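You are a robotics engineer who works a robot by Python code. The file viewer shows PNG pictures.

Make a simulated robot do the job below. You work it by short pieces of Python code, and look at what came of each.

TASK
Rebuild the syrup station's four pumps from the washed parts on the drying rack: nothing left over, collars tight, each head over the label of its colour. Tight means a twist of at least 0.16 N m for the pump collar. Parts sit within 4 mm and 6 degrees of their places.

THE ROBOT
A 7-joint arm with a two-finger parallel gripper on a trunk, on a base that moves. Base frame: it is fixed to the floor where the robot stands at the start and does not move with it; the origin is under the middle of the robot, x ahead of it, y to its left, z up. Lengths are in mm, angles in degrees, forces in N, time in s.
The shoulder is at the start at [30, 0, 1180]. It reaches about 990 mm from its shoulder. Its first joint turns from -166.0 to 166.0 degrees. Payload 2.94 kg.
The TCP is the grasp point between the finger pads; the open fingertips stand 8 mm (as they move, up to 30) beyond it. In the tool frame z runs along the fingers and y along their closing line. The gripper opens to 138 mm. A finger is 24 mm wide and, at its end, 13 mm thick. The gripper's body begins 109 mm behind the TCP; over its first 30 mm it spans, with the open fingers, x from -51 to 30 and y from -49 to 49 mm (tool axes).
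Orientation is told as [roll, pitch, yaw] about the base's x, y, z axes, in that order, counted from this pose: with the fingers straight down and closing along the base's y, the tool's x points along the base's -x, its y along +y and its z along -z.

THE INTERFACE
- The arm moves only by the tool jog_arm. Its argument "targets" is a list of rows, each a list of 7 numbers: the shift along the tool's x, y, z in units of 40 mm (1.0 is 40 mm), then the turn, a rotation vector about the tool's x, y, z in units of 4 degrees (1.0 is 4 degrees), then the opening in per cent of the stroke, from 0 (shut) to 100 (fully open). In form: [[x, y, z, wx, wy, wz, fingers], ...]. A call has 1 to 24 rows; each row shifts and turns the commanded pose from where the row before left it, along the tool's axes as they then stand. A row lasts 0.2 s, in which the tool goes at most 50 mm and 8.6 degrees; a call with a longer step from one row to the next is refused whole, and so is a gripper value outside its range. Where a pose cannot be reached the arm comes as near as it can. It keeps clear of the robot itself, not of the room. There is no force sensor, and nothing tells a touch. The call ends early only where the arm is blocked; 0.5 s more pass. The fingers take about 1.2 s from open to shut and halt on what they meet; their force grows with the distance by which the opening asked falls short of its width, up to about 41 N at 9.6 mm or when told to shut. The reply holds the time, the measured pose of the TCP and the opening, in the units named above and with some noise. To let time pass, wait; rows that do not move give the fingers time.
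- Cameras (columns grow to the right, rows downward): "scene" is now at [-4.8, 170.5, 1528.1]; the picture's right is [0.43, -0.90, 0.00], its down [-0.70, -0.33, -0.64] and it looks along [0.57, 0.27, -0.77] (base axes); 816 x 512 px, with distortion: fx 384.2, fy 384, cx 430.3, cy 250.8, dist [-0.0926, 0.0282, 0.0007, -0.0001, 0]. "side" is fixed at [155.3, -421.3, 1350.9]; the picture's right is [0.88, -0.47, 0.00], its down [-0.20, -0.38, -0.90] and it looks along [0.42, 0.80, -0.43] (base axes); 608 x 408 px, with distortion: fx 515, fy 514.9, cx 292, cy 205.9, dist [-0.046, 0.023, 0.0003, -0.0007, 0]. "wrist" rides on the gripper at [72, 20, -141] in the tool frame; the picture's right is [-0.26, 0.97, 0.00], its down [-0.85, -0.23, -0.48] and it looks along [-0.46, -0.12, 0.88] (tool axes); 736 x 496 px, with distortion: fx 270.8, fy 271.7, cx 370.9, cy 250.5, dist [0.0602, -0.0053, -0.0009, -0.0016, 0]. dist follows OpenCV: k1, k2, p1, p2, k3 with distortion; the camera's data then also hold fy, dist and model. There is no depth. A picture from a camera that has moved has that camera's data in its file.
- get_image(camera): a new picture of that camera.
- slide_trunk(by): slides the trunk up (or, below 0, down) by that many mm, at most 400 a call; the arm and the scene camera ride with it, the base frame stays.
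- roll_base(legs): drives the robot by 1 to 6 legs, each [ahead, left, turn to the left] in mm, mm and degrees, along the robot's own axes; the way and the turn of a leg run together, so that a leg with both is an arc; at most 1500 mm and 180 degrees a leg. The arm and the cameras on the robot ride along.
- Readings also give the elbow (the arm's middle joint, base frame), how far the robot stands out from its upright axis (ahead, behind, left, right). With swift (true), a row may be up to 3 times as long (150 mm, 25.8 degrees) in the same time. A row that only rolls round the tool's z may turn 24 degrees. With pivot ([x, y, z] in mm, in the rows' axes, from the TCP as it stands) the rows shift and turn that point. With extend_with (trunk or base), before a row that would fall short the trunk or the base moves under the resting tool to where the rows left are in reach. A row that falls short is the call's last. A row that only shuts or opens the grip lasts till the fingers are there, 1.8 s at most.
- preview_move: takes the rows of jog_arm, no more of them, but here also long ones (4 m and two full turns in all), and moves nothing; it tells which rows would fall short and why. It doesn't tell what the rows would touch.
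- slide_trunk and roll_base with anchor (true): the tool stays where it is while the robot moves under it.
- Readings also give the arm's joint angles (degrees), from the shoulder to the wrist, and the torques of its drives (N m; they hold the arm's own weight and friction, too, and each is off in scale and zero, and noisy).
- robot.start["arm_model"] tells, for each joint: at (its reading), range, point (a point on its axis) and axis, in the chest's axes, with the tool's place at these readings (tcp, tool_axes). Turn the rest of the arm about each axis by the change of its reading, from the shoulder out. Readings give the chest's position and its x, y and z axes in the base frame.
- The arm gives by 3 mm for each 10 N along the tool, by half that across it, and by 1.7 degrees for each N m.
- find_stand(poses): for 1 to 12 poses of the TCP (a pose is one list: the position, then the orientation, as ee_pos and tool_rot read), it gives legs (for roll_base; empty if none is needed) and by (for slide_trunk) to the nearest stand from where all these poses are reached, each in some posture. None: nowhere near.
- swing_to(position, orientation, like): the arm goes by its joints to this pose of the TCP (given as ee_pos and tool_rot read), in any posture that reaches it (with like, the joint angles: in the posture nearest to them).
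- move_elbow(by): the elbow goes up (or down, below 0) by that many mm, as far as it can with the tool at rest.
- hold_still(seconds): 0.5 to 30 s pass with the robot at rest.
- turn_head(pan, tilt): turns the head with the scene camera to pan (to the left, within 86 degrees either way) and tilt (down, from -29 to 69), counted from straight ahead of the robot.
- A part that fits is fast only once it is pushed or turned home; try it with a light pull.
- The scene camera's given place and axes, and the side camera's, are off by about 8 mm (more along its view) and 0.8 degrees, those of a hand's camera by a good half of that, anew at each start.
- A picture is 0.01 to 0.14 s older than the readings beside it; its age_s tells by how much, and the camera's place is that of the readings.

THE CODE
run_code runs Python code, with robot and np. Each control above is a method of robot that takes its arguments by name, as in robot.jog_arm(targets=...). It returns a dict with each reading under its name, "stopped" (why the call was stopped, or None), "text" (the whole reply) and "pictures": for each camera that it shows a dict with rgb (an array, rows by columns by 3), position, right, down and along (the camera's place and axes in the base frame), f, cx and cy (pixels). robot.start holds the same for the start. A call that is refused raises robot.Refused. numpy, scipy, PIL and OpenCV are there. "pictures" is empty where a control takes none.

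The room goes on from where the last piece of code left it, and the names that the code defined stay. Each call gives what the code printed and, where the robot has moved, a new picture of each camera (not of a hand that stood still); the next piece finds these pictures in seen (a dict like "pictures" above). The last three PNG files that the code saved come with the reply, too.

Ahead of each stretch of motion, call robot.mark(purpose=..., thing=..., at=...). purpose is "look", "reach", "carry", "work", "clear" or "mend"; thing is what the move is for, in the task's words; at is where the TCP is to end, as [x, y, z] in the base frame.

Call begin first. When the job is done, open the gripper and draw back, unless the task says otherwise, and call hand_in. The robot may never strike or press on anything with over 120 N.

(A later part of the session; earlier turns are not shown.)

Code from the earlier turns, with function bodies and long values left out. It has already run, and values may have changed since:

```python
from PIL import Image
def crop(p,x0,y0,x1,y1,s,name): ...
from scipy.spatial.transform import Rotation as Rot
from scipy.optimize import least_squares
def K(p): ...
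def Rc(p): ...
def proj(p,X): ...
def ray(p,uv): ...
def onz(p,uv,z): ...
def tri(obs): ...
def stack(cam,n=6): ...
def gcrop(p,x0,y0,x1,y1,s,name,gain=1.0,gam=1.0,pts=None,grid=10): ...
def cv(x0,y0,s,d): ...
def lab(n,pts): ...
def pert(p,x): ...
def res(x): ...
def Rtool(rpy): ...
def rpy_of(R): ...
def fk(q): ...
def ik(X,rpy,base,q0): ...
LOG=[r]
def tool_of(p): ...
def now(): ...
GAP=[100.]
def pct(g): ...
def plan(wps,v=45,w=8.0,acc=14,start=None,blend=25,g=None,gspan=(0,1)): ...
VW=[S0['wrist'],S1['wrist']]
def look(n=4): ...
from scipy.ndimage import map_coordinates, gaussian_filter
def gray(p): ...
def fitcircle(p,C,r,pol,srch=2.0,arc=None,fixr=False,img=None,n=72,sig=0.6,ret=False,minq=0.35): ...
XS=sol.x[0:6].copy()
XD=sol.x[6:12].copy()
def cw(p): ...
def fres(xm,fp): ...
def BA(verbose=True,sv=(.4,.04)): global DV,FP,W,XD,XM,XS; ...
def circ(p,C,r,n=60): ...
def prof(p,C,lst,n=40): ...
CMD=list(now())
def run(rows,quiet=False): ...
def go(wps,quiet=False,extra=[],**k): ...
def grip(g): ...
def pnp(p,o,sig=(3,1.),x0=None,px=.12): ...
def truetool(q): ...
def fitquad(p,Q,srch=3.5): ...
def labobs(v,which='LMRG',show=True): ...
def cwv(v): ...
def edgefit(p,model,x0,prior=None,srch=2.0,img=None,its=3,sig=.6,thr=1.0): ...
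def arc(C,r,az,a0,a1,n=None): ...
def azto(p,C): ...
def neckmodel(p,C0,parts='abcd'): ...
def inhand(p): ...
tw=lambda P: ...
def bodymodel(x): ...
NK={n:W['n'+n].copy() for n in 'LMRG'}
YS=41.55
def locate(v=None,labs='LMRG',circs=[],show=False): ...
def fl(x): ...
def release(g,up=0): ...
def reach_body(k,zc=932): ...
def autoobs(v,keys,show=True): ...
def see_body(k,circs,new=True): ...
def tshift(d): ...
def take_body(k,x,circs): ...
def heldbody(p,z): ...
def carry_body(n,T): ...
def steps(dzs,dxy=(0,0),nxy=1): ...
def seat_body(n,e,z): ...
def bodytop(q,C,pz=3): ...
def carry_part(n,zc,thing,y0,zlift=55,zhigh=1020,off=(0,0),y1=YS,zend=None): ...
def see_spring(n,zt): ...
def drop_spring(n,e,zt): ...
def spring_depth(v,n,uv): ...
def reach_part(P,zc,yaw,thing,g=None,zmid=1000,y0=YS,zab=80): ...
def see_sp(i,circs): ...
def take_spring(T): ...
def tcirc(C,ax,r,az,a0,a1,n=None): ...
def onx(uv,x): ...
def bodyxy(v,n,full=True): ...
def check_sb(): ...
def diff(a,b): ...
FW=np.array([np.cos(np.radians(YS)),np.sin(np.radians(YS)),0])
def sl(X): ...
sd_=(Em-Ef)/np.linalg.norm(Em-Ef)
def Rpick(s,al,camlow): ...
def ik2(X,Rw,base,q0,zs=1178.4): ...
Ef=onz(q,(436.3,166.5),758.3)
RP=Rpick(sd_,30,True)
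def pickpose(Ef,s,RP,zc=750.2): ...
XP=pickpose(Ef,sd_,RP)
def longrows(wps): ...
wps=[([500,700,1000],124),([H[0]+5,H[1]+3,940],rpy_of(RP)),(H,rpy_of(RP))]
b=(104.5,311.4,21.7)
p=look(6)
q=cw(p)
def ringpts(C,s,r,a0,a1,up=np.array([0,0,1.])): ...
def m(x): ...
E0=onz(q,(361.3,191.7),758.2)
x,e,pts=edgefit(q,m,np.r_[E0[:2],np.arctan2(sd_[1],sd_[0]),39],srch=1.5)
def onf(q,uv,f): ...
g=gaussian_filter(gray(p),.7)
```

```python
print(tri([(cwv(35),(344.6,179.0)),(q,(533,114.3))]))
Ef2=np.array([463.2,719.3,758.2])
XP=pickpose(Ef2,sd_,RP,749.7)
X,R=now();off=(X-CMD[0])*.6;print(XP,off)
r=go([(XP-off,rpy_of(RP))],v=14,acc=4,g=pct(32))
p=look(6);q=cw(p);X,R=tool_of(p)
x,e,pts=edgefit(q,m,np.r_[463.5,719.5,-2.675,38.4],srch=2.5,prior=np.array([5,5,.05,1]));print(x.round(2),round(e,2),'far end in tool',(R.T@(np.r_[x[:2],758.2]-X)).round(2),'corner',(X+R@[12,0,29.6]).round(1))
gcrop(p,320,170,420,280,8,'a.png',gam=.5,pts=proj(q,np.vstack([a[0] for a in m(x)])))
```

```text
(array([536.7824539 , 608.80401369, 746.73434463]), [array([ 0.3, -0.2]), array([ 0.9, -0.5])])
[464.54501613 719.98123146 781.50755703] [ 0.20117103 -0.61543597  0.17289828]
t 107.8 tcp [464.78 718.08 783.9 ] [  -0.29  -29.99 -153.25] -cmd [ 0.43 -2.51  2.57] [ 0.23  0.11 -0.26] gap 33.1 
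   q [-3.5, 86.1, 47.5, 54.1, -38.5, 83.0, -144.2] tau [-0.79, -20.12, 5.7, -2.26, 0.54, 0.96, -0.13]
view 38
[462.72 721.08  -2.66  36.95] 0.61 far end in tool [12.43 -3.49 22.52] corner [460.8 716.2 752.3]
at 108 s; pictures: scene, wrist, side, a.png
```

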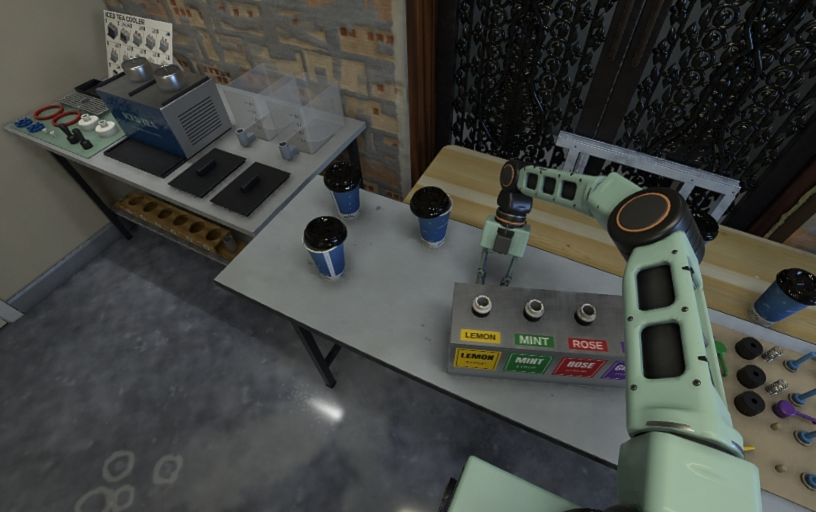

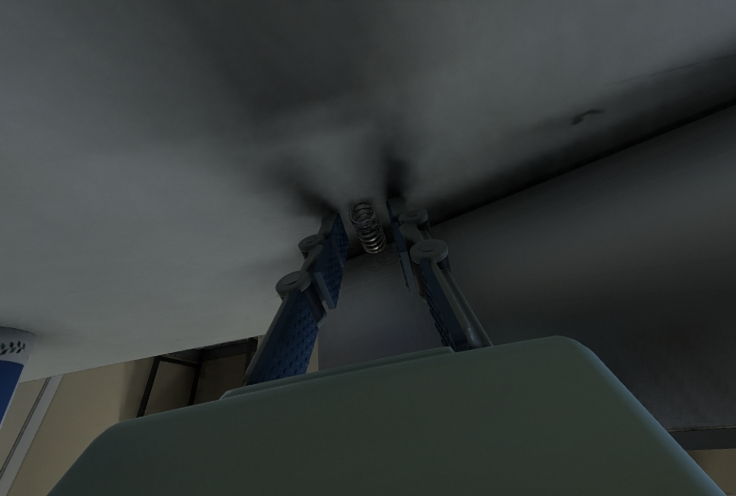

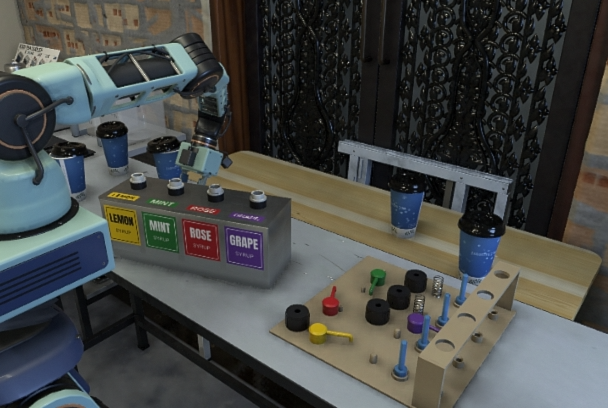

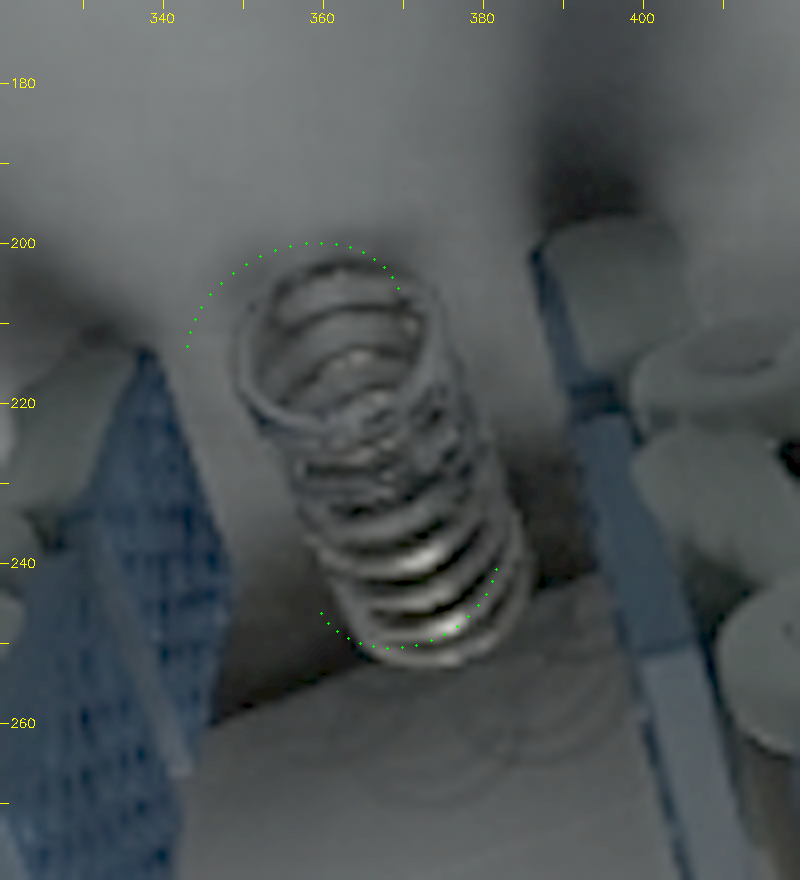

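```python
E0=onz(q,(362.4,212.8),758.2)
x,e,pts=edgefit(q,m,np.r_[E0[:2],-2.675,38.4],srch=1.3,prior=np.array([5,5,.05,1]));print(x.round(2),round(e,2),'far end in tool',(R.T@(np.r_[x[:2],758.2]-X)).round(2))
from scipy.signal import fftconvolve
def blob(p,uv,w=9):
    g=gaussian_filter(gray(p),1.6);u,v=int(uv[0]),int(uv[1]);a=g[v-w:v+w,u-w:u+w];k=np.unravel_index(a.argmin(),a.shape)
    y,x_=v-w+k[0],u-w+k[1];f=lambda a,b,c:.5*(a-c)/(a-2*b+c);return np.array([x_+f(*g[y,x_-1:x_+2]),y+f(*g[y-1:y+2,x_])])
d37=blob(VW[37],(533,114),4);d38=blob(p,(577,121),4);print(d37,d38)
q37=cw(VW[37]);D=onz(q37,d37,748.5);E=np.array([463.51,719.51,758.2]);s=np.array([np.cos(-2.675),np.sin(-2.675),0]);Nn=E+38.36*s
s38=np.array([np.cos(x[2]),np.sin(x[2]),0]);uv=np.vstack([d38,proj(q,np.r_[x[:2],758.2]),proj(q,np.r_[x[:2],758.2]+s38*x[3])])
so=least_squares(lambda t:(proj(q,np.array([D,E,Nn])-t)-uv).ravel(),np.zeros(3));print('true-reading',so.x.round(2),so.fun.round(2))
Xt=X+so.x;print('corner',(Xt+R@[12,0,29.6]).round(1),'far end in tool',(R.T@(E-Xt)).round(2),'true-cmd',(Xt-CMD[0]).round(2))
```

```text
[461.7  717.35  -2.67  39.29] 0.29 far end in tool [10.18 -0.61 23.8 ]
[532.5906808  113.50482764] [576.87614334 119.75917432]
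true-reading [ 0.41  1.83 -1.56] [-0.15 -0.33  0.21  0.39 -0.04  0.02]
corner [461.2 718.1 750.7] far end in tool [10.61 -0.29 21.75] true-cmd [ 0.85 -0.69  1.  ]
at 108 s; pictures: none, as the robot has not moved
```

```python
r=go([(CMD[0]+[0,0,-.8],rpy_of(RP))],g=pct(24),extra=grip(pct(17))+[[0,0,0,0,0,0,pct(17)]])
def heldsp(p,x0,name='a.png',srch=2):
    qh=inhand(p)
    def m(x):
        E=np.array(x[:3]);s=np.array([-np.cos(x[3]),x[4],np.sin(x[3])]);s/=np.linalg.norm(s);N=E+s*38.6;up=np.array([-.5,0,-.866])
        return [(ringpts(E,s,9.43,115,245,up),E,1),(ringpts(N,s,9.43,-60,60,up),N,0)]
    x,e,pts=edgefit(qh,m,np.array(x0,float),prior=np.array([3,3,.3,.2,.1]),srch=srch);print('held spring',x.round(3),np.degrees(x[3]).round(1),round(e,2))
    a=gcrop(p,330,185,410,270,8,None,gam=.55,pts=proj(qh,np.vstack([a[0] for a in m(x)])));b=gcrop(p,330,185,410,270,8,None,gam=.55)
    Image.fromarray(np.hstack([a,b])).save(name);return x
p=look(6);HS=heldsp(p,[10.4,0,21.2,np.radians(30),0])
```

```text
t 109.0 tcp [464.76 717.96 783.83] [  -0.29  -30.   -153.25] -cmd [ 0.42 -2.63  3.3 ] [ 0.22  0.12 -0.26] gap 18.3 
   q [-3.5, 86.1, 47.5, 54.1, -38.5, 83.0, -144.2] tau [-0.82, -20.34, 5.64, -2.36, 0.53, 0.96, -0.12]
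view 39
held spring [10.686  0.044 21.197  0.539  0.004] 30.9 0.13
at 109 s; pictures: scene, wrist, side, a.png
```

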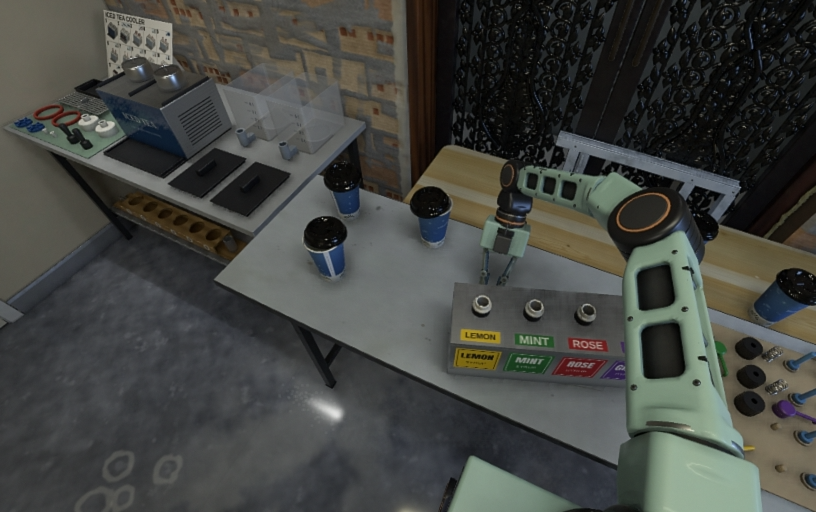

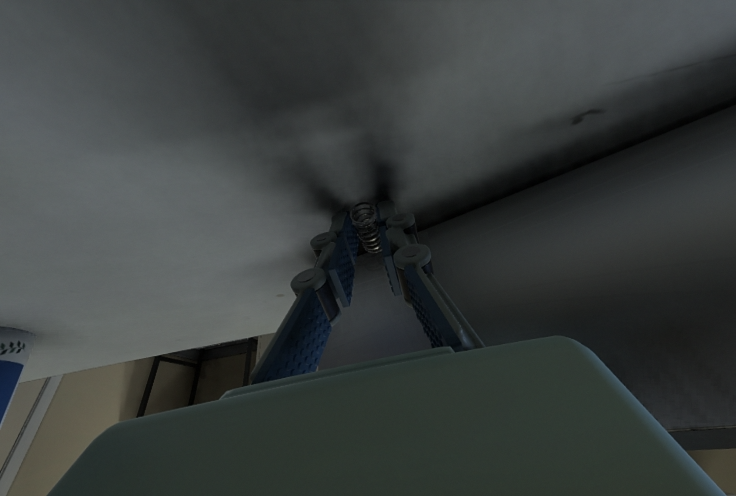

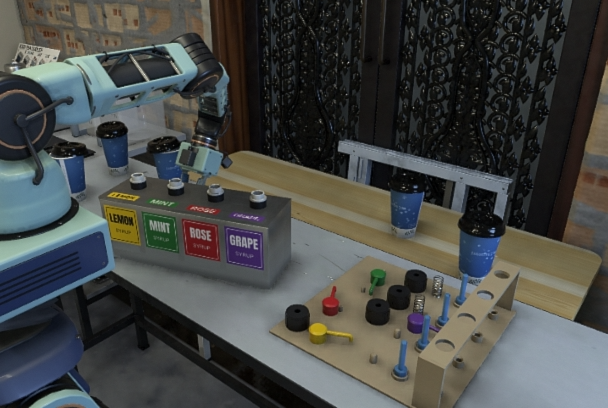

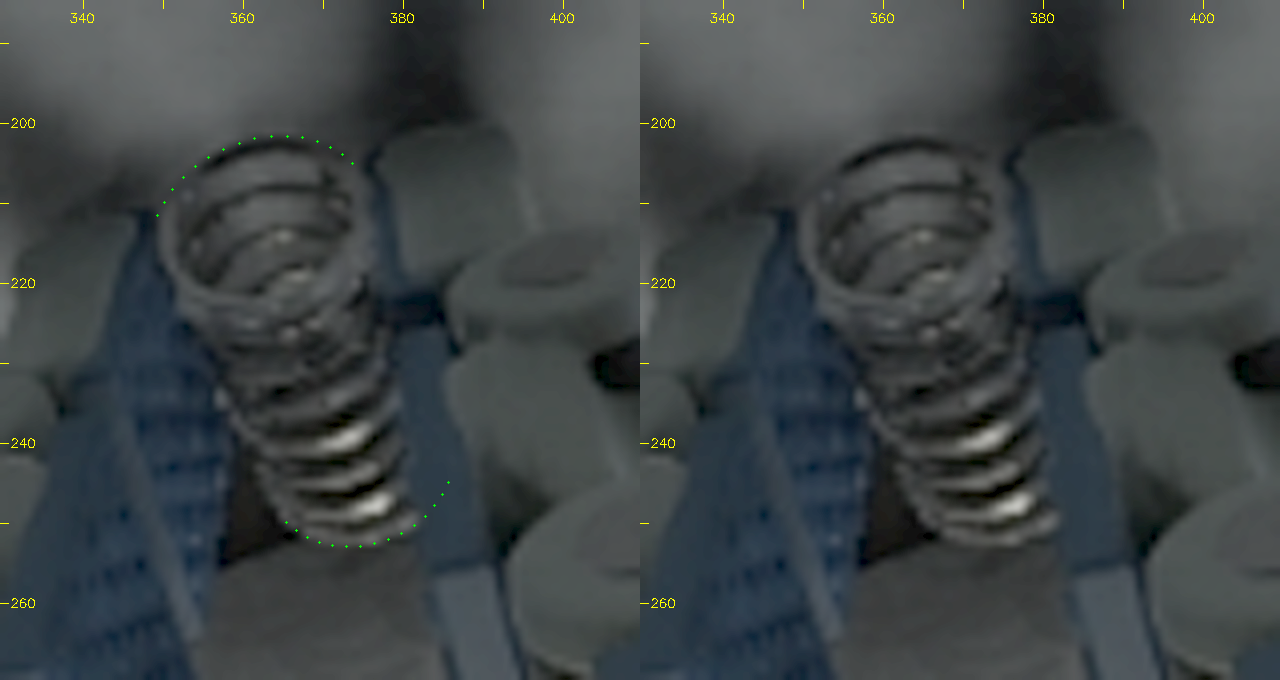

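```python
r=go([(CMD[0]+[0,0,25]-sd_*8,rpy_of(RP))],v=12,acc=4)
p=look(6);HS=heldsp(p,HS)
```

```text
t 110.5 tcp [473.11 722.98 807.09] [  -0.3   -29.9  -153.08] -cmd [ 1.63 -1.23  1.56] [ 0.28  0.03 -0.1 ] gap 18.3 
   q [-3.7, 84.3, 48.0, 52.8, -37.6, 85.6, -144.7] tau [-0.59, -20.09, 5.43, -2.69, 0.53, 1.08, -0.15]
view 40
held spring [10.254 -0.335 21.199  0.594  0.004] 34.0 0.31
at 110 s; pictures: scene, wrist, side, a.png
```

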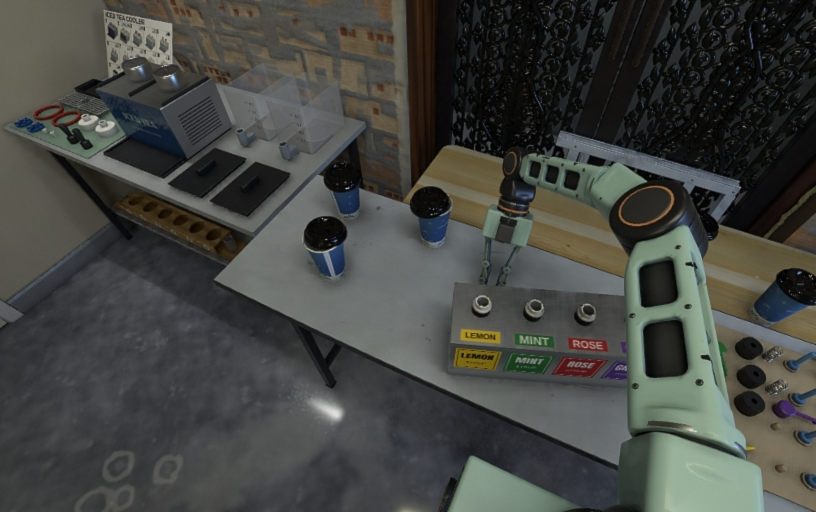

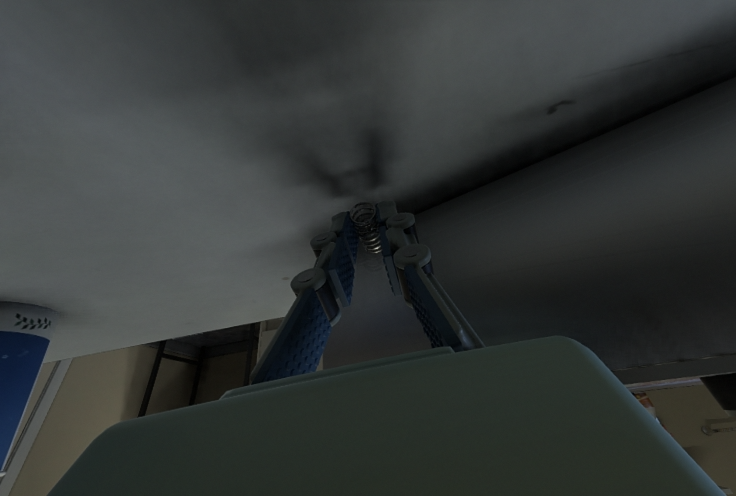

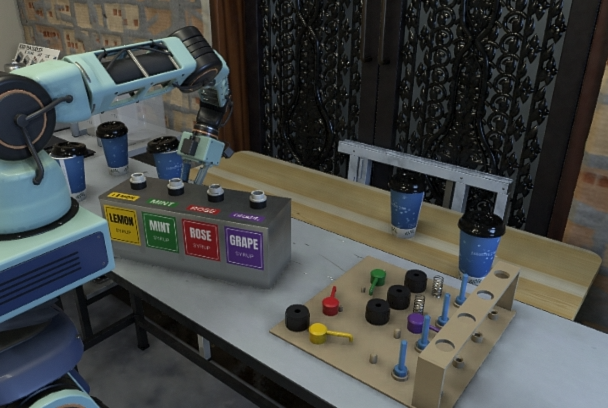

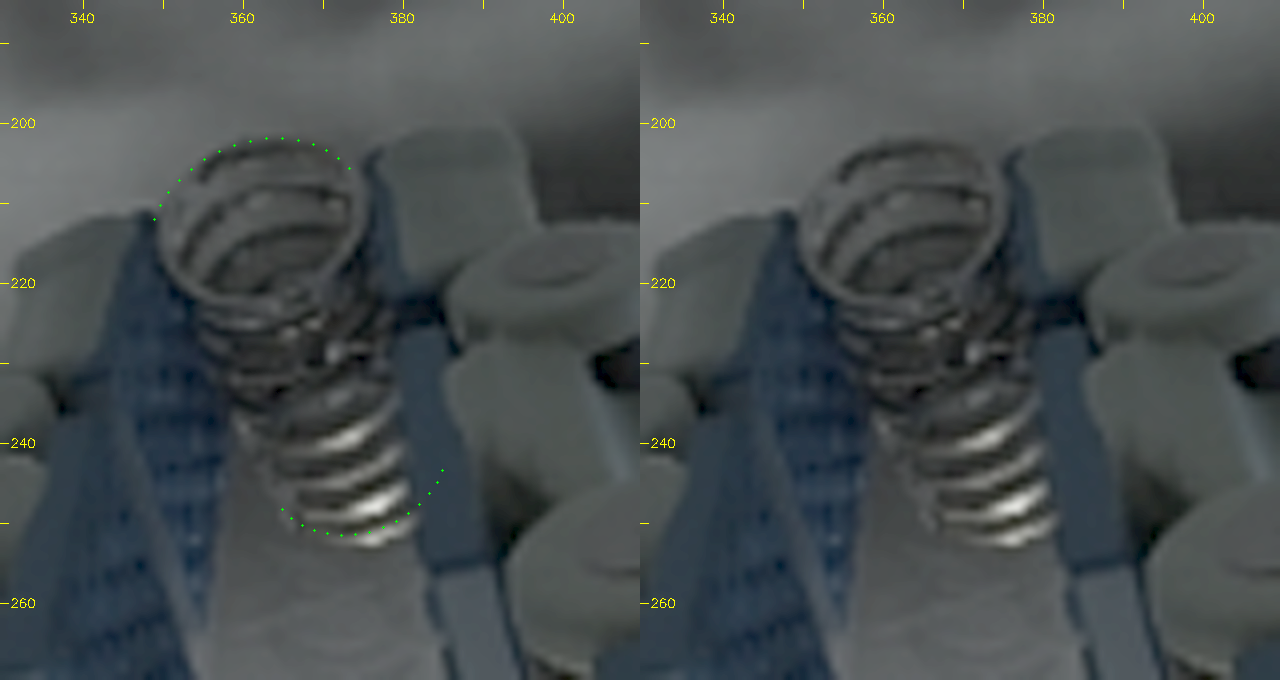

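```python
def Rins(psi,b=30.5):
    psi,b=np.radians([psi,b]);h=np.array([np.cos(psi),np.sin(psi),0]);z=h*np.cos(b)-[0,0,np.sin(b)];x=h*np.sin(b)+[0,0,np.cos(b)];return np.c_[x,np.cross(z,x),z]
RI=Rins(YS-90);ET=np.array([10.6,0.05,21.2]);ST=np.array([-np.cos(np.radians(30.5)),.003,np.sin(np.radians(30.5))]);NT=ET+39.5*ST
CM=NK['M']+[.05,-.35,12.3]
XI=CM+[0,0,7]-RI@NT;print(XI,rpy_of(RI))
c=CMD[0]
wps=[([c[0]+4,c[1]+2,1000],rpy_of(RP)),([XI[0],XI[1],1025],rpy_of(RI)),(XI-[0,-1,1.5],rpy_of(RI))]
print(robot.preview_move(targets=longrows(wps))['text'])
qq=np.array(LOG[-1]['joint angles'])
X_,R_=CMD
for i,row in enumerate(plan(wps,start=tuple(CMD),v=40,w=8,acc=8)):
    X_=X_+R_@np.array(row[:3])*40;R_=R_@Rot.from_rotvec(np.radians(np.array(row[3:6])*4)).as_matrix()
    qq,e=ik2(X_,R_,b,qq,1180.5)
    if i%3==0: print(i,X_.round(0),qq,e)
```

```text
[407.39204409 612.25822153 975.12654419] [ -0.    59.5  131.55]
every row is in reach
0 [472. 724. 813.] [ -23.   75.    0.   53.    9.   81. -165.] 0.0
3 [473. 725. 882.] [ -23.   68.    0.   57.    9.   85. -165.] 0.0
6 [475. 725. 992.] [ -23.   58.    0.   57.    9.   94. -163.] 0.0
9 [ 462.  703. 1005.] [ -27.   42.   -0.   80.    0.   75. -143.] 0.0
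12 [ 448.  680. 1010.] [ -34.   33.   -0.   95.  -14.   62. -114.] 0.0
15 [ 434.  656. 1015.] [-42.  30.  -0. 104. -31.  61. -80.] 0.0
18 [ 420.  633. 1020.] [-50.  34.  -0. 108. -43.  70. -49.] 0.0
21 [ 408.  613. 1016.] [-54.  41.  -0. 106. -46.  80. -27.] 0.0
24 [407. 613. 974.] [-54.  47.   0. 105. -47.  77. -24.] 0.0
at 110 s; pictures: scene, wrist, side
```

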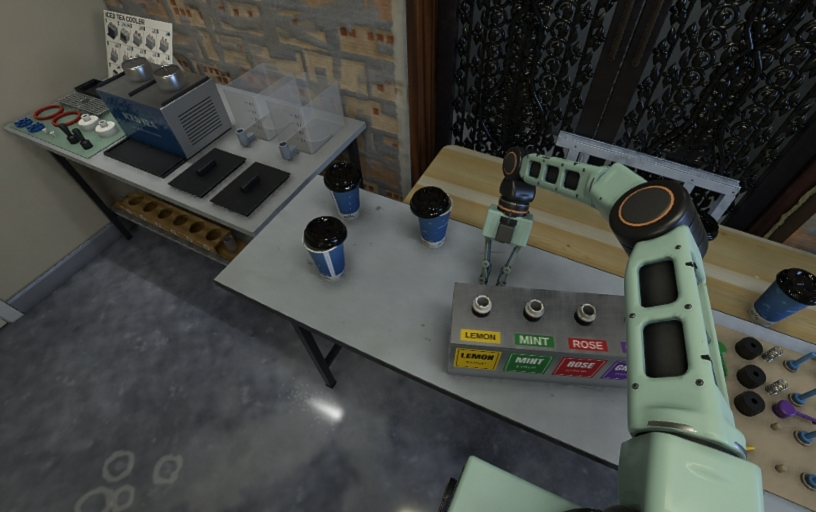

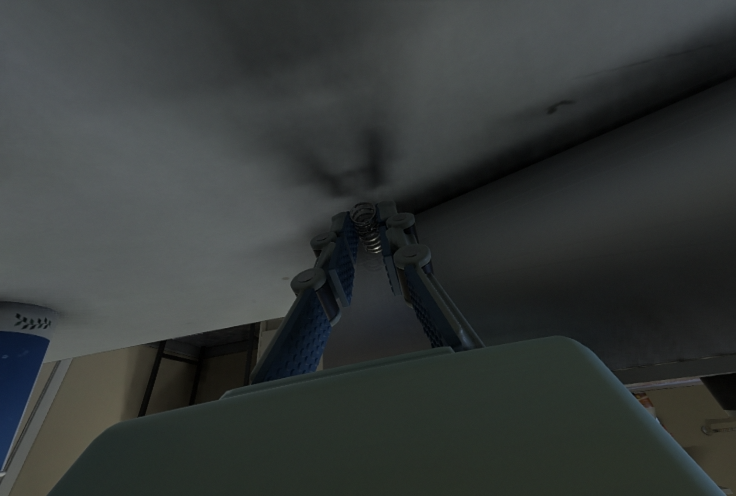

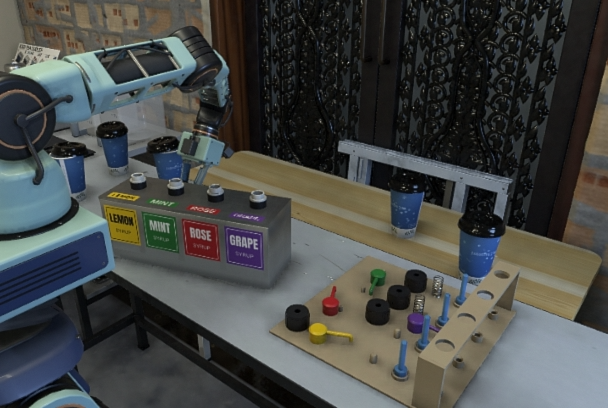

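```python
robot.mark(purpose='mend',thing='spring into the mint pump',at=list(XI-[0,0,21]))
wps[-1]=(XI+[0,1,3.5],rpy_of(RI))
r=go(wps,v=40,w=8,acc=8)
p=look(6);X,R,q=locate(show=True);HS=heldsp(p,[10.6,0,21.2,np.radians(30.5),0],srch=1.3)
print('bottom - bore',(X+R@NT-CM).round(2))
sd=stack('side',16);qd=pert(sd,XD)
PP=np.vstack([arc(X+R@ET,9.43,0,0,345,24),arc(X+R@NT,9.43,0,0,345,24),arc(CM,13,0,0,345,24)])
a=gcrop(sd,155,140,200,200,13,None,gam=.8,pts=proj(qd,PP));b_=gcrop(sd,155,140,200,200,13,None,gam=.8);Image.fromarray(np.hstack([a,b_])).save('b.png')
```

```text
t 115.8 tcp [406.18 610.87 981.28] [ -0.19  59.3  131.36] -cmd [-1.21 -2.39  2.65] [ 0.21  0.06 -0.03] gap 18.3 
   q [-34.2, 48.4, 25.2, 105.9, -59.0, 89.7, -14.8] tau [-0.64, -15.97, 2.22, -2.2, -0.34, 1.69, -0.17]
view 41
41 L skip 9
41 M [ 0.26 -1.53] [21.9 70.1 21.9 70.2] 0.4
41 R [ 0.68 -1.9 ] [21.9 69.9 21.9 70.1] 0.14
41 G skip 9
located [406.21 611.77 980.09] [ -0.2   59.3  131.33] n 8 rms 0.05 dv [-0.25  1.26  0.73  0.01 -0.   -0.02] true-cmd [-1.18 -1.49  1.47]
held spring [ 9.063  0.333 21.204  0.59  -0.006] 33.8 0.17
bottom - bore [-1.23 -0.34 11.88]
at 116 s; pictures: scene, wrist, side, a.png, b.png
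```

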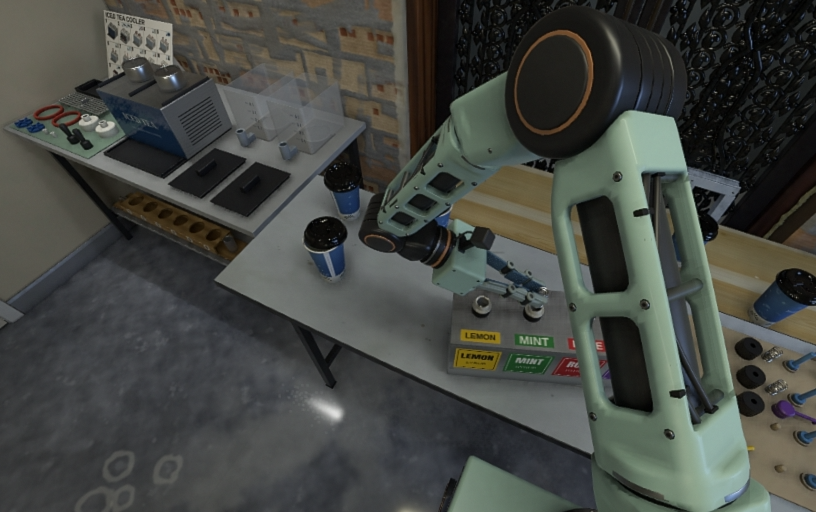

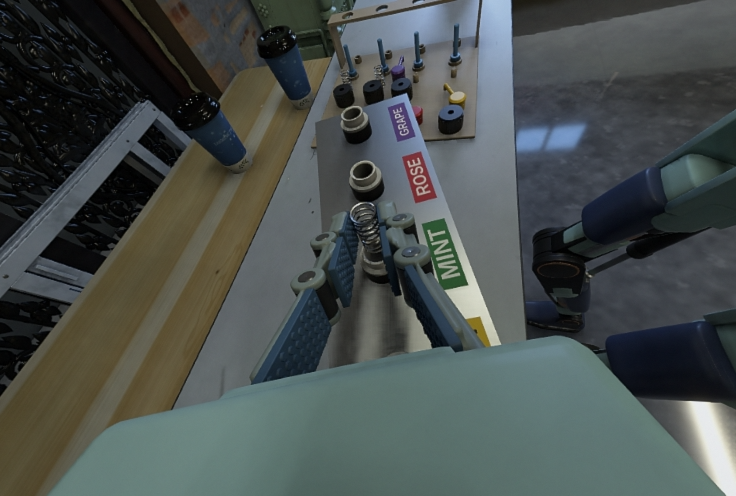

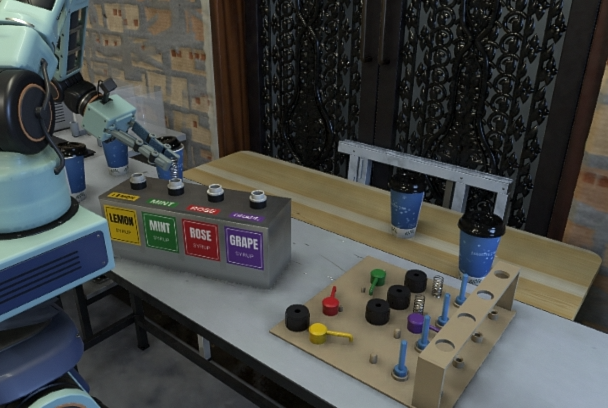

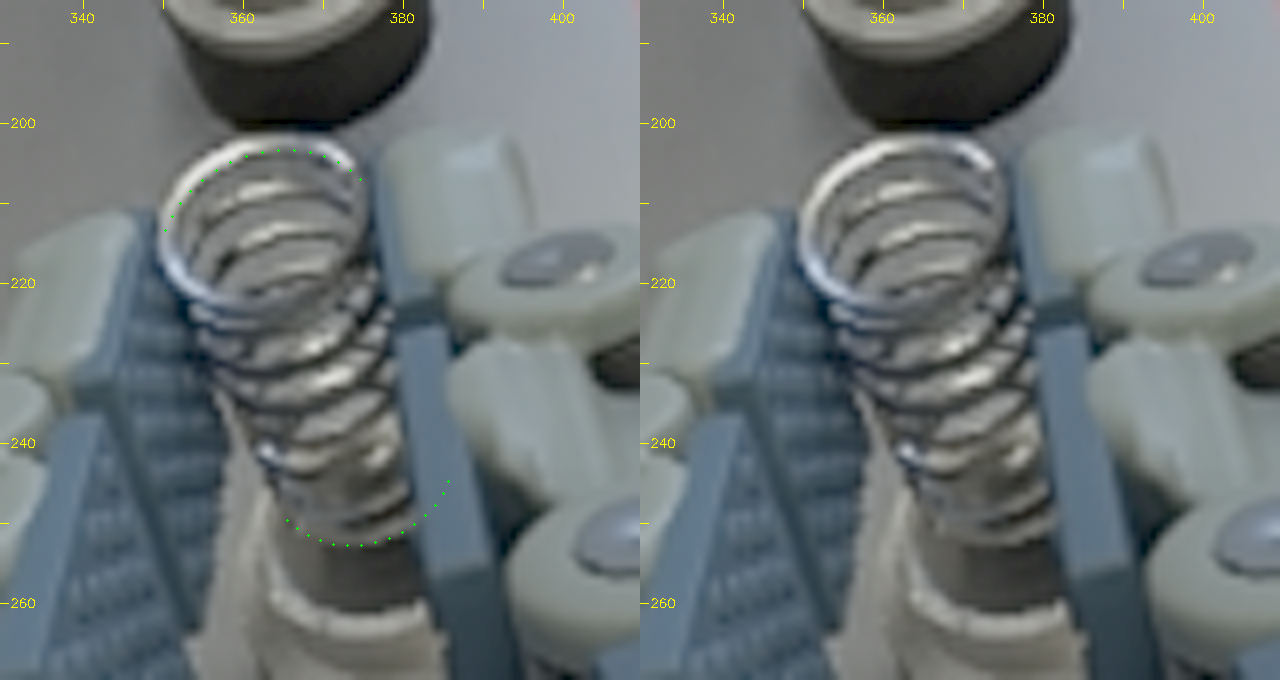

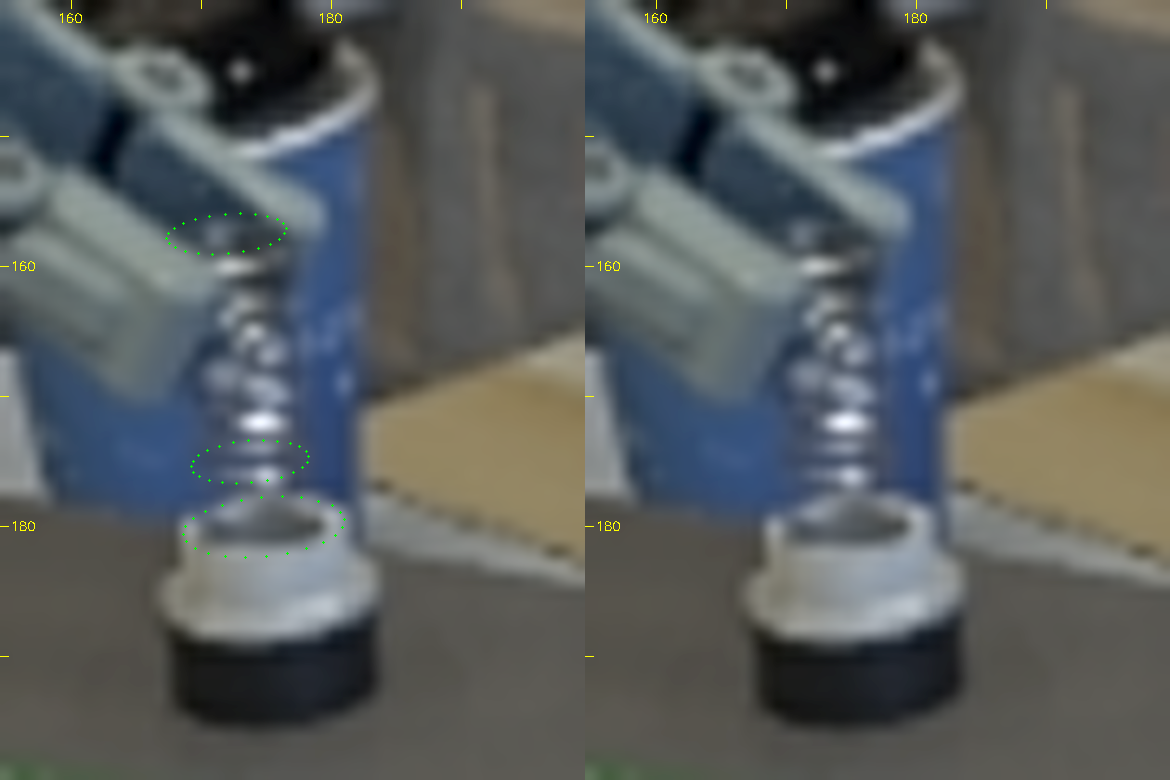

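```python
e=X+R@NT-CM
r=go([(CMD[0]+[-e[0]*.8,-e[1]*.8,-4],rpy_of(RI)),(CMD[0]+[-e[0]*.8,-e[1]*.8,-8],rpy_of(RI))],v=4,acc=2,blend=1,extra=[[0,0,0,0,0,0,GAP[0]]])
def chk_tilted():
    p=look(6);X,R,q=locate();e=X+R@NT-CM;print('bottom - bore',e.round(2))
    sd=stack('side',16);qd=pert(sd,XD);sc=stack('scene',16);qs=pert(sc,XS)
    PP=np.vstack([arc(X+R@ET,9.43,0,0,345,24),arc(X+R@NT,9.43,0,0,345,24),arc(CM,13,0,0,345,24)])
    a=gcrop(sd,160,152,190,197,16,None,gam=.8,pts=proj(qd,PP));c=gcrop(sc,520,280,550,325,16,None,gam=.7,pts=proj(qs,PP));d=gcrop(p,340,195,400,285,8,None,gam=.7,pts=proj(q,PP))
    a2=gcrop(sd,160,152,190,197,16,None,gam=.8);c2=gcrop(sc,520,280,550,325,16,None,gam=.7);d2=gcrop(p,340,195,400,285,8,None,gam=.7)
    Image.fromarray(np.vstack([np.hstack([a,c,d]),np.hstack([a2,c2,d2])])).save('a.png');return e
e=chk_tilted()
```

```text
t 116.9 tcp [409.3  610.5  970.96] [ -0.26  59.35 131.26] -cmd [ 0.92 -3.02  0.33] [ 0.2  -0.   -0.06] gap 18.3 
   q [-34.3, 49.8, 24.6, 105.4, -59.6, 89.1, -14.3] tau [-0.58, -15.85, 1.97, -2.21, -0.44, 1.7, -0.14]
view 42
located [408.43 612.17 969.7 ] [ -0.27  59.33 131.26] n 8 rms 0.05 dv [ 0.1   2.2   0.17  0.02  0.   -0.  ] true-cmd [ 0.06 -1.36 -0.93]
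bottom - bore [1.02 0.05 1.5 ]
at 117 s; pictures: scene, wrist, side, a.png
```

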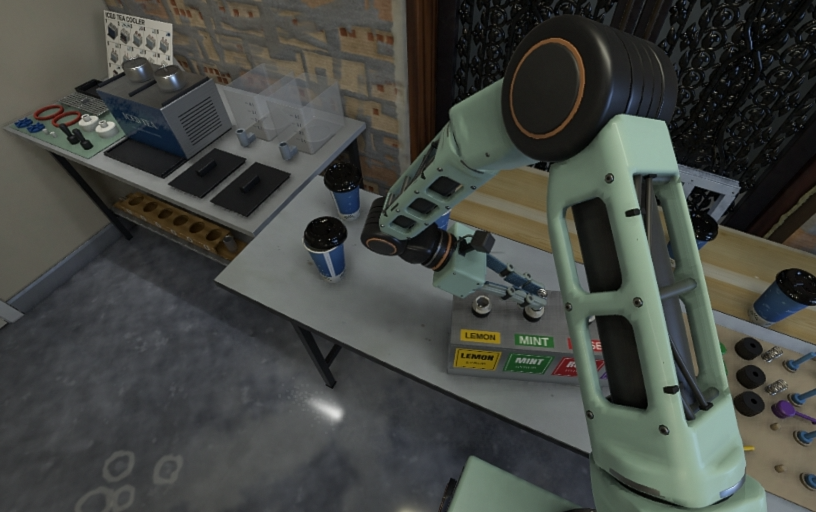

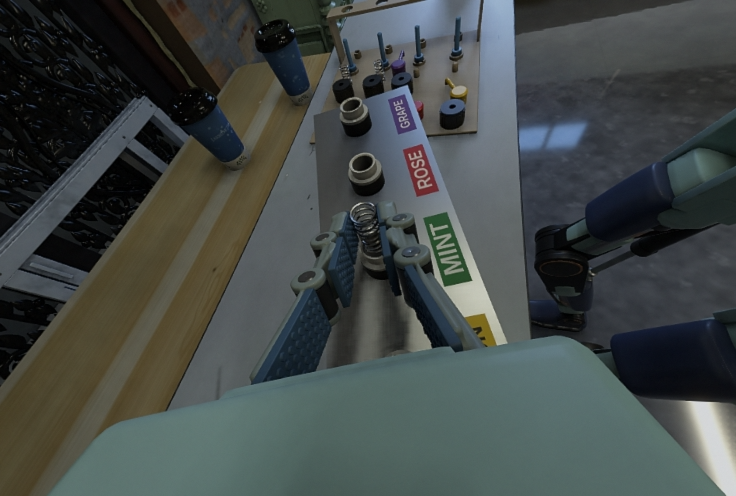

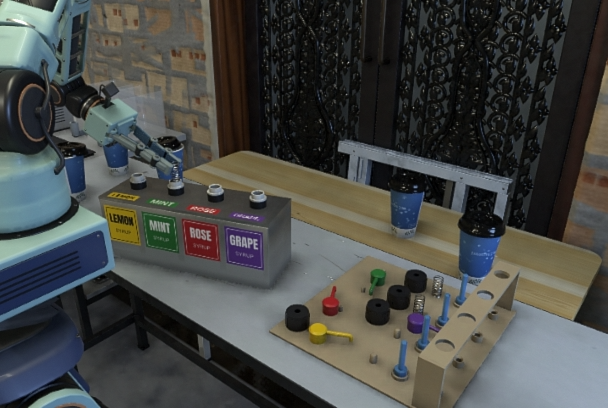

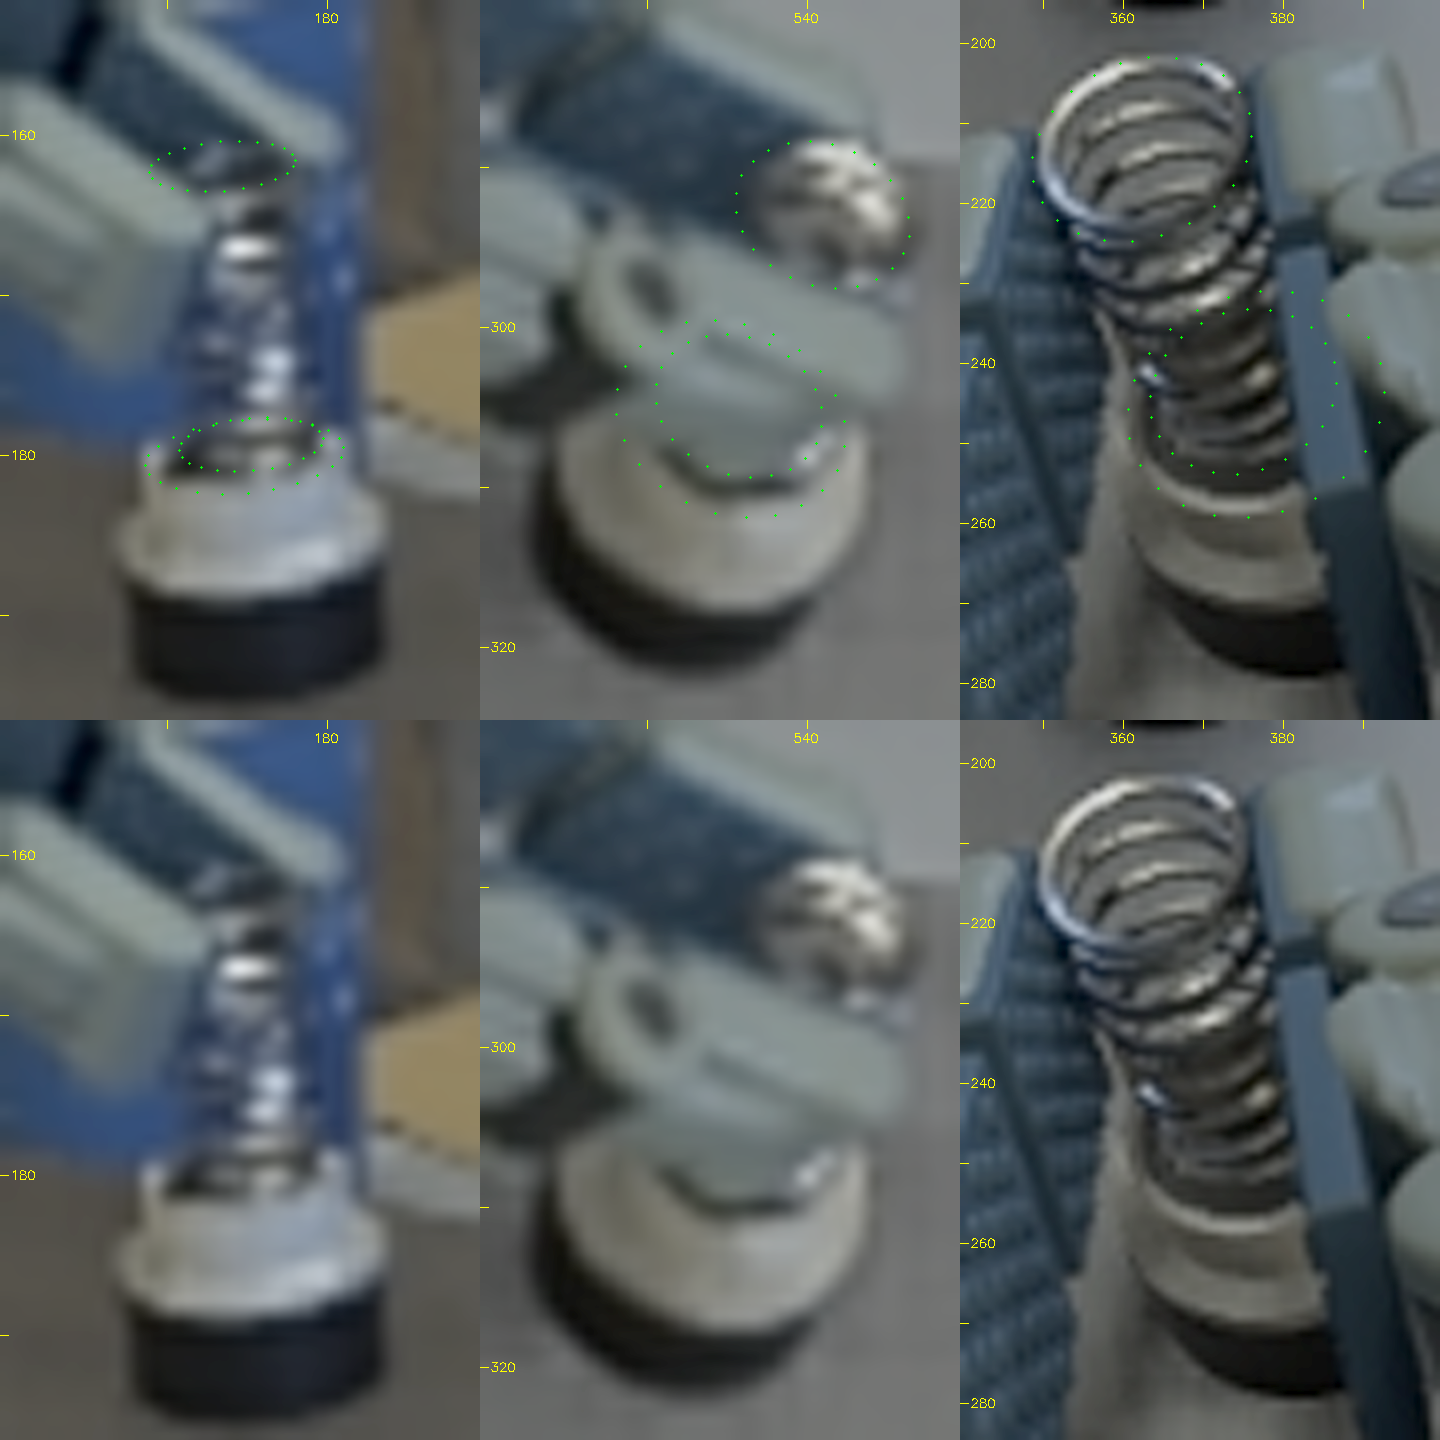

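```python
r=run(steps([0,0,1,2,3,3],(-.65,0.05)))
e=chk_tilted()
```

```text
t 118.5 tcp [408.06 612.11 964.23] [ -0.25  59.26 131.4 ] -cmd [ 0.34 -1.47  2.6 ] [0.26 0.06 0.07] gap 18.3 
   q [-34.5, 50.7, 24.4, 105.2, -59.8, 88.6, -13.7] tau [-0.58, -15.66, 1.82, -2.37, -0.48, 1.76, -0.11]
view 43
located [408.02 612.06 962.59] [ -0.25  59.26 131.35] n 8 rms 0.06 dv [ 0.36  0.79  1.37 -0.   -0.03 -0.04] true-cmd [ 0.29 -1.52  0.97]
bottom - bore [ 0.59 -0.   -5.63]
at 119 s; pictures: scene, wrist, side, a.png
```

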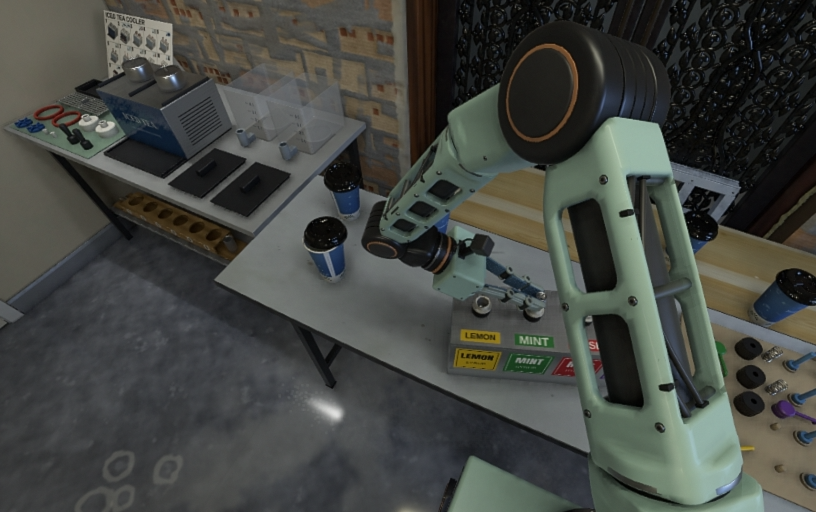

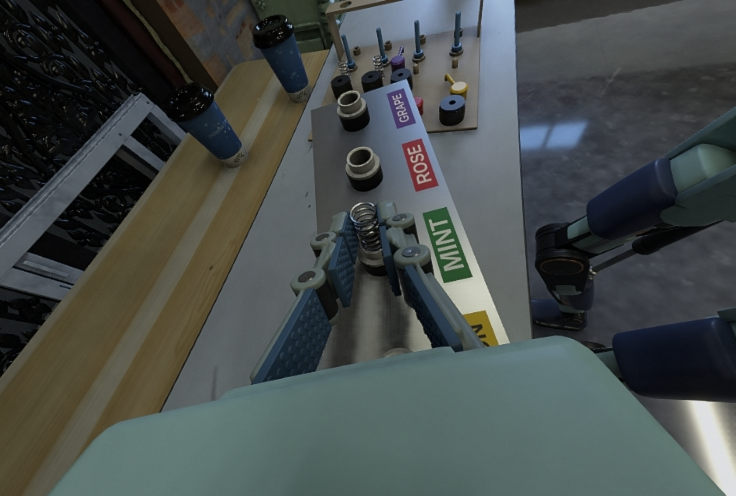

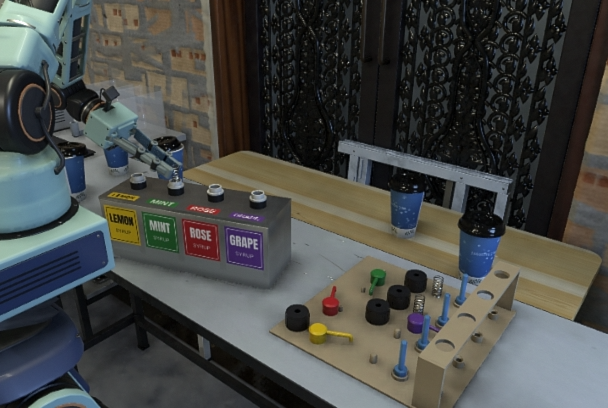

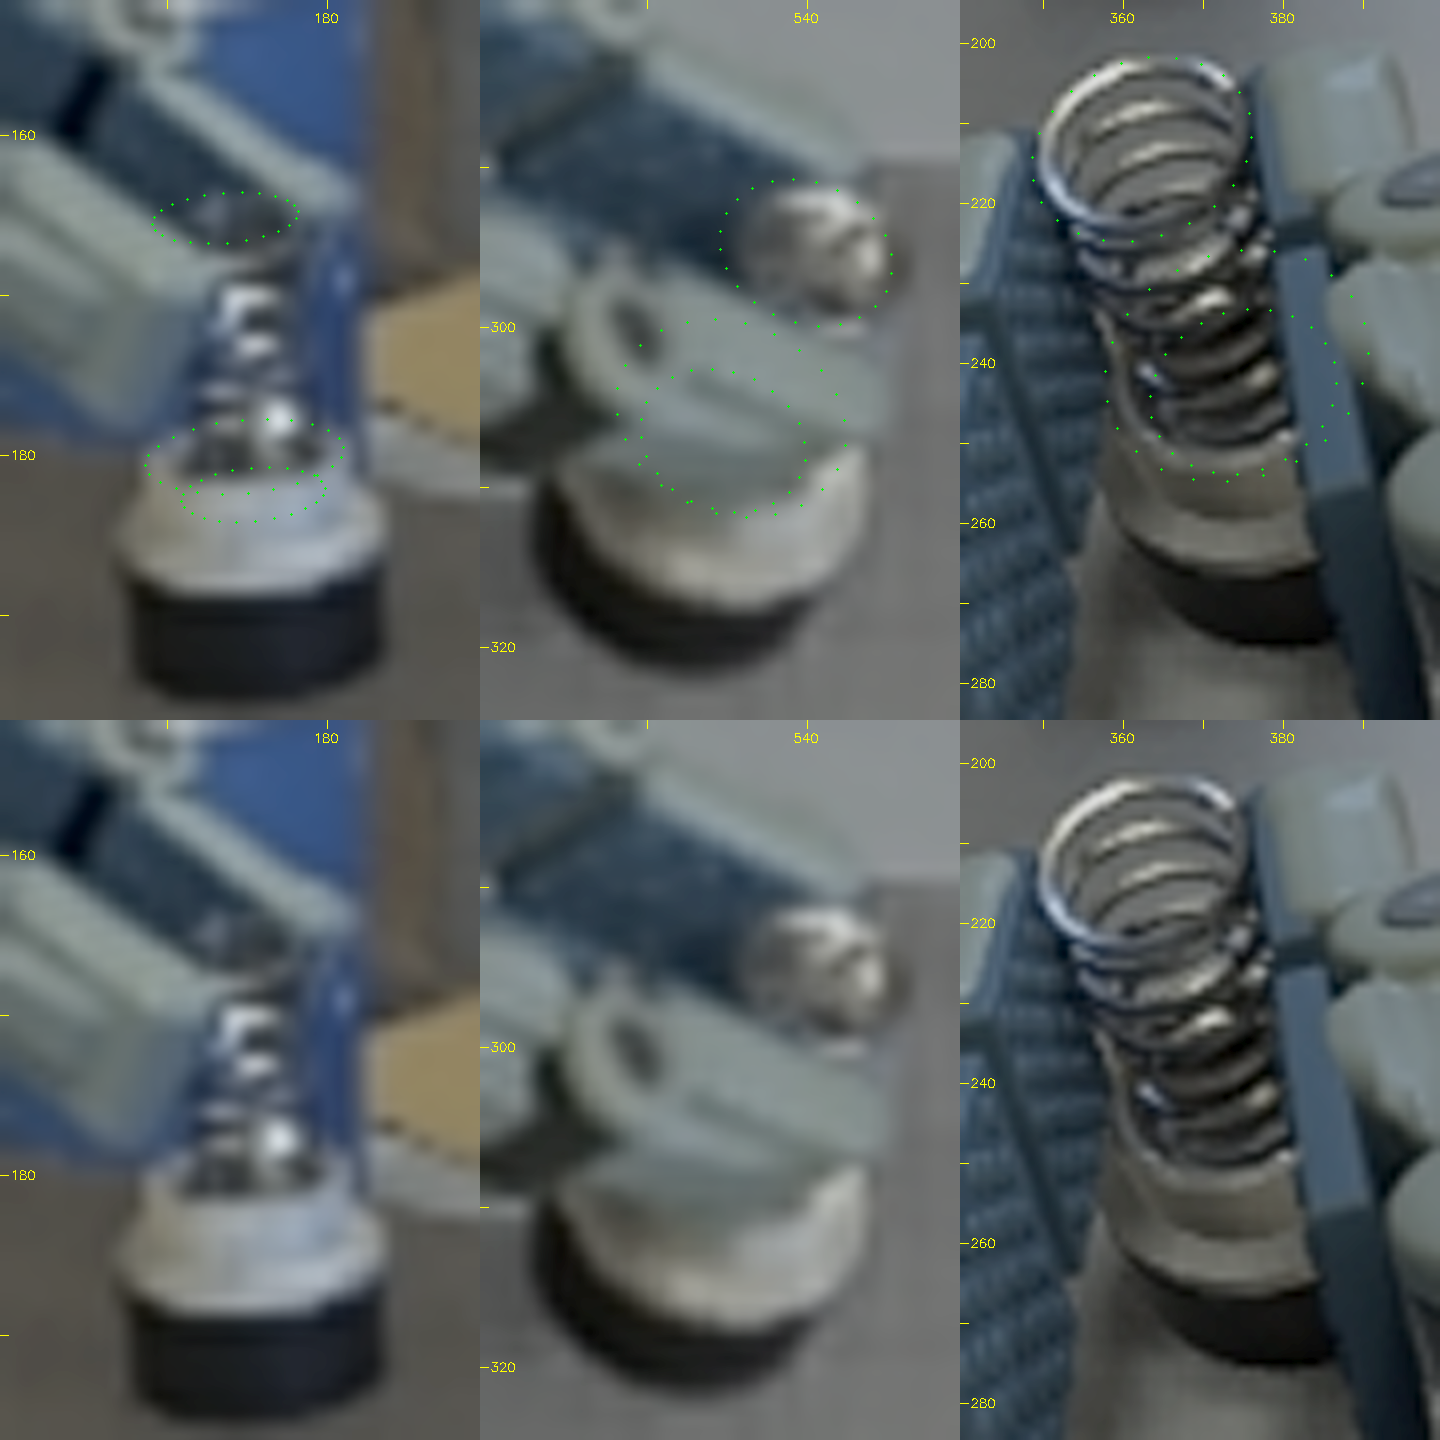

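```python
r=run(steps([3,3.5,2.2]))
e=chk_tilted()
if -16.5<e[2]<-12 and np.linalg.norm(e[:2])<1.3:
    r=run(grip(pct(30))+[[0,0,0,0,0,0,pct(30)]])
    p=look();gcrop(p,335,195,415,275,9,'b.png',gam=.6)
```

```text
t 119.5 tcp [408.85 611.22 955.02] [ -0.36  59.24 131.22] -cmd [ 1.13 -2.36  2.09] [ 0.31  0.03 -0.02] gap 18.3 
   q [-34.8, 51.8, 24.0, 104.9, -60.1, 88.1, -13.1] tau [0.14, -16.08, 1.43, -1.74, -0.54, 1.83, -0.11]
view 44
located [407.98 612.01 954.05] [ -0.36  59.23 131.21] n 8 rms 0.05 dv [ 0.49  1.4   0.19  0.01 -0.01 -0.01] true-cmd [ 0.25 -1.57  1.12]
bottom - bore [  0.55  -0.03 -14.19]
t 120.2 tcp [408.96 611.11 955.03] [ -0.36  59.25 131.21] -cmd [ 1.23 -2.47  2.1 ] [ 0.31  0.03 -0.03] gap 30.0 
   q [-34.8, 51.8, 24.0, 104.9, -60.1, 88.1, -13.1] tau [-0.91, -15.77, 2.05, -2.37, -0.37, 1.84, -0.15]
view 45
at 120 s; pictures: scene, wrist, side, a.png, b.png
```

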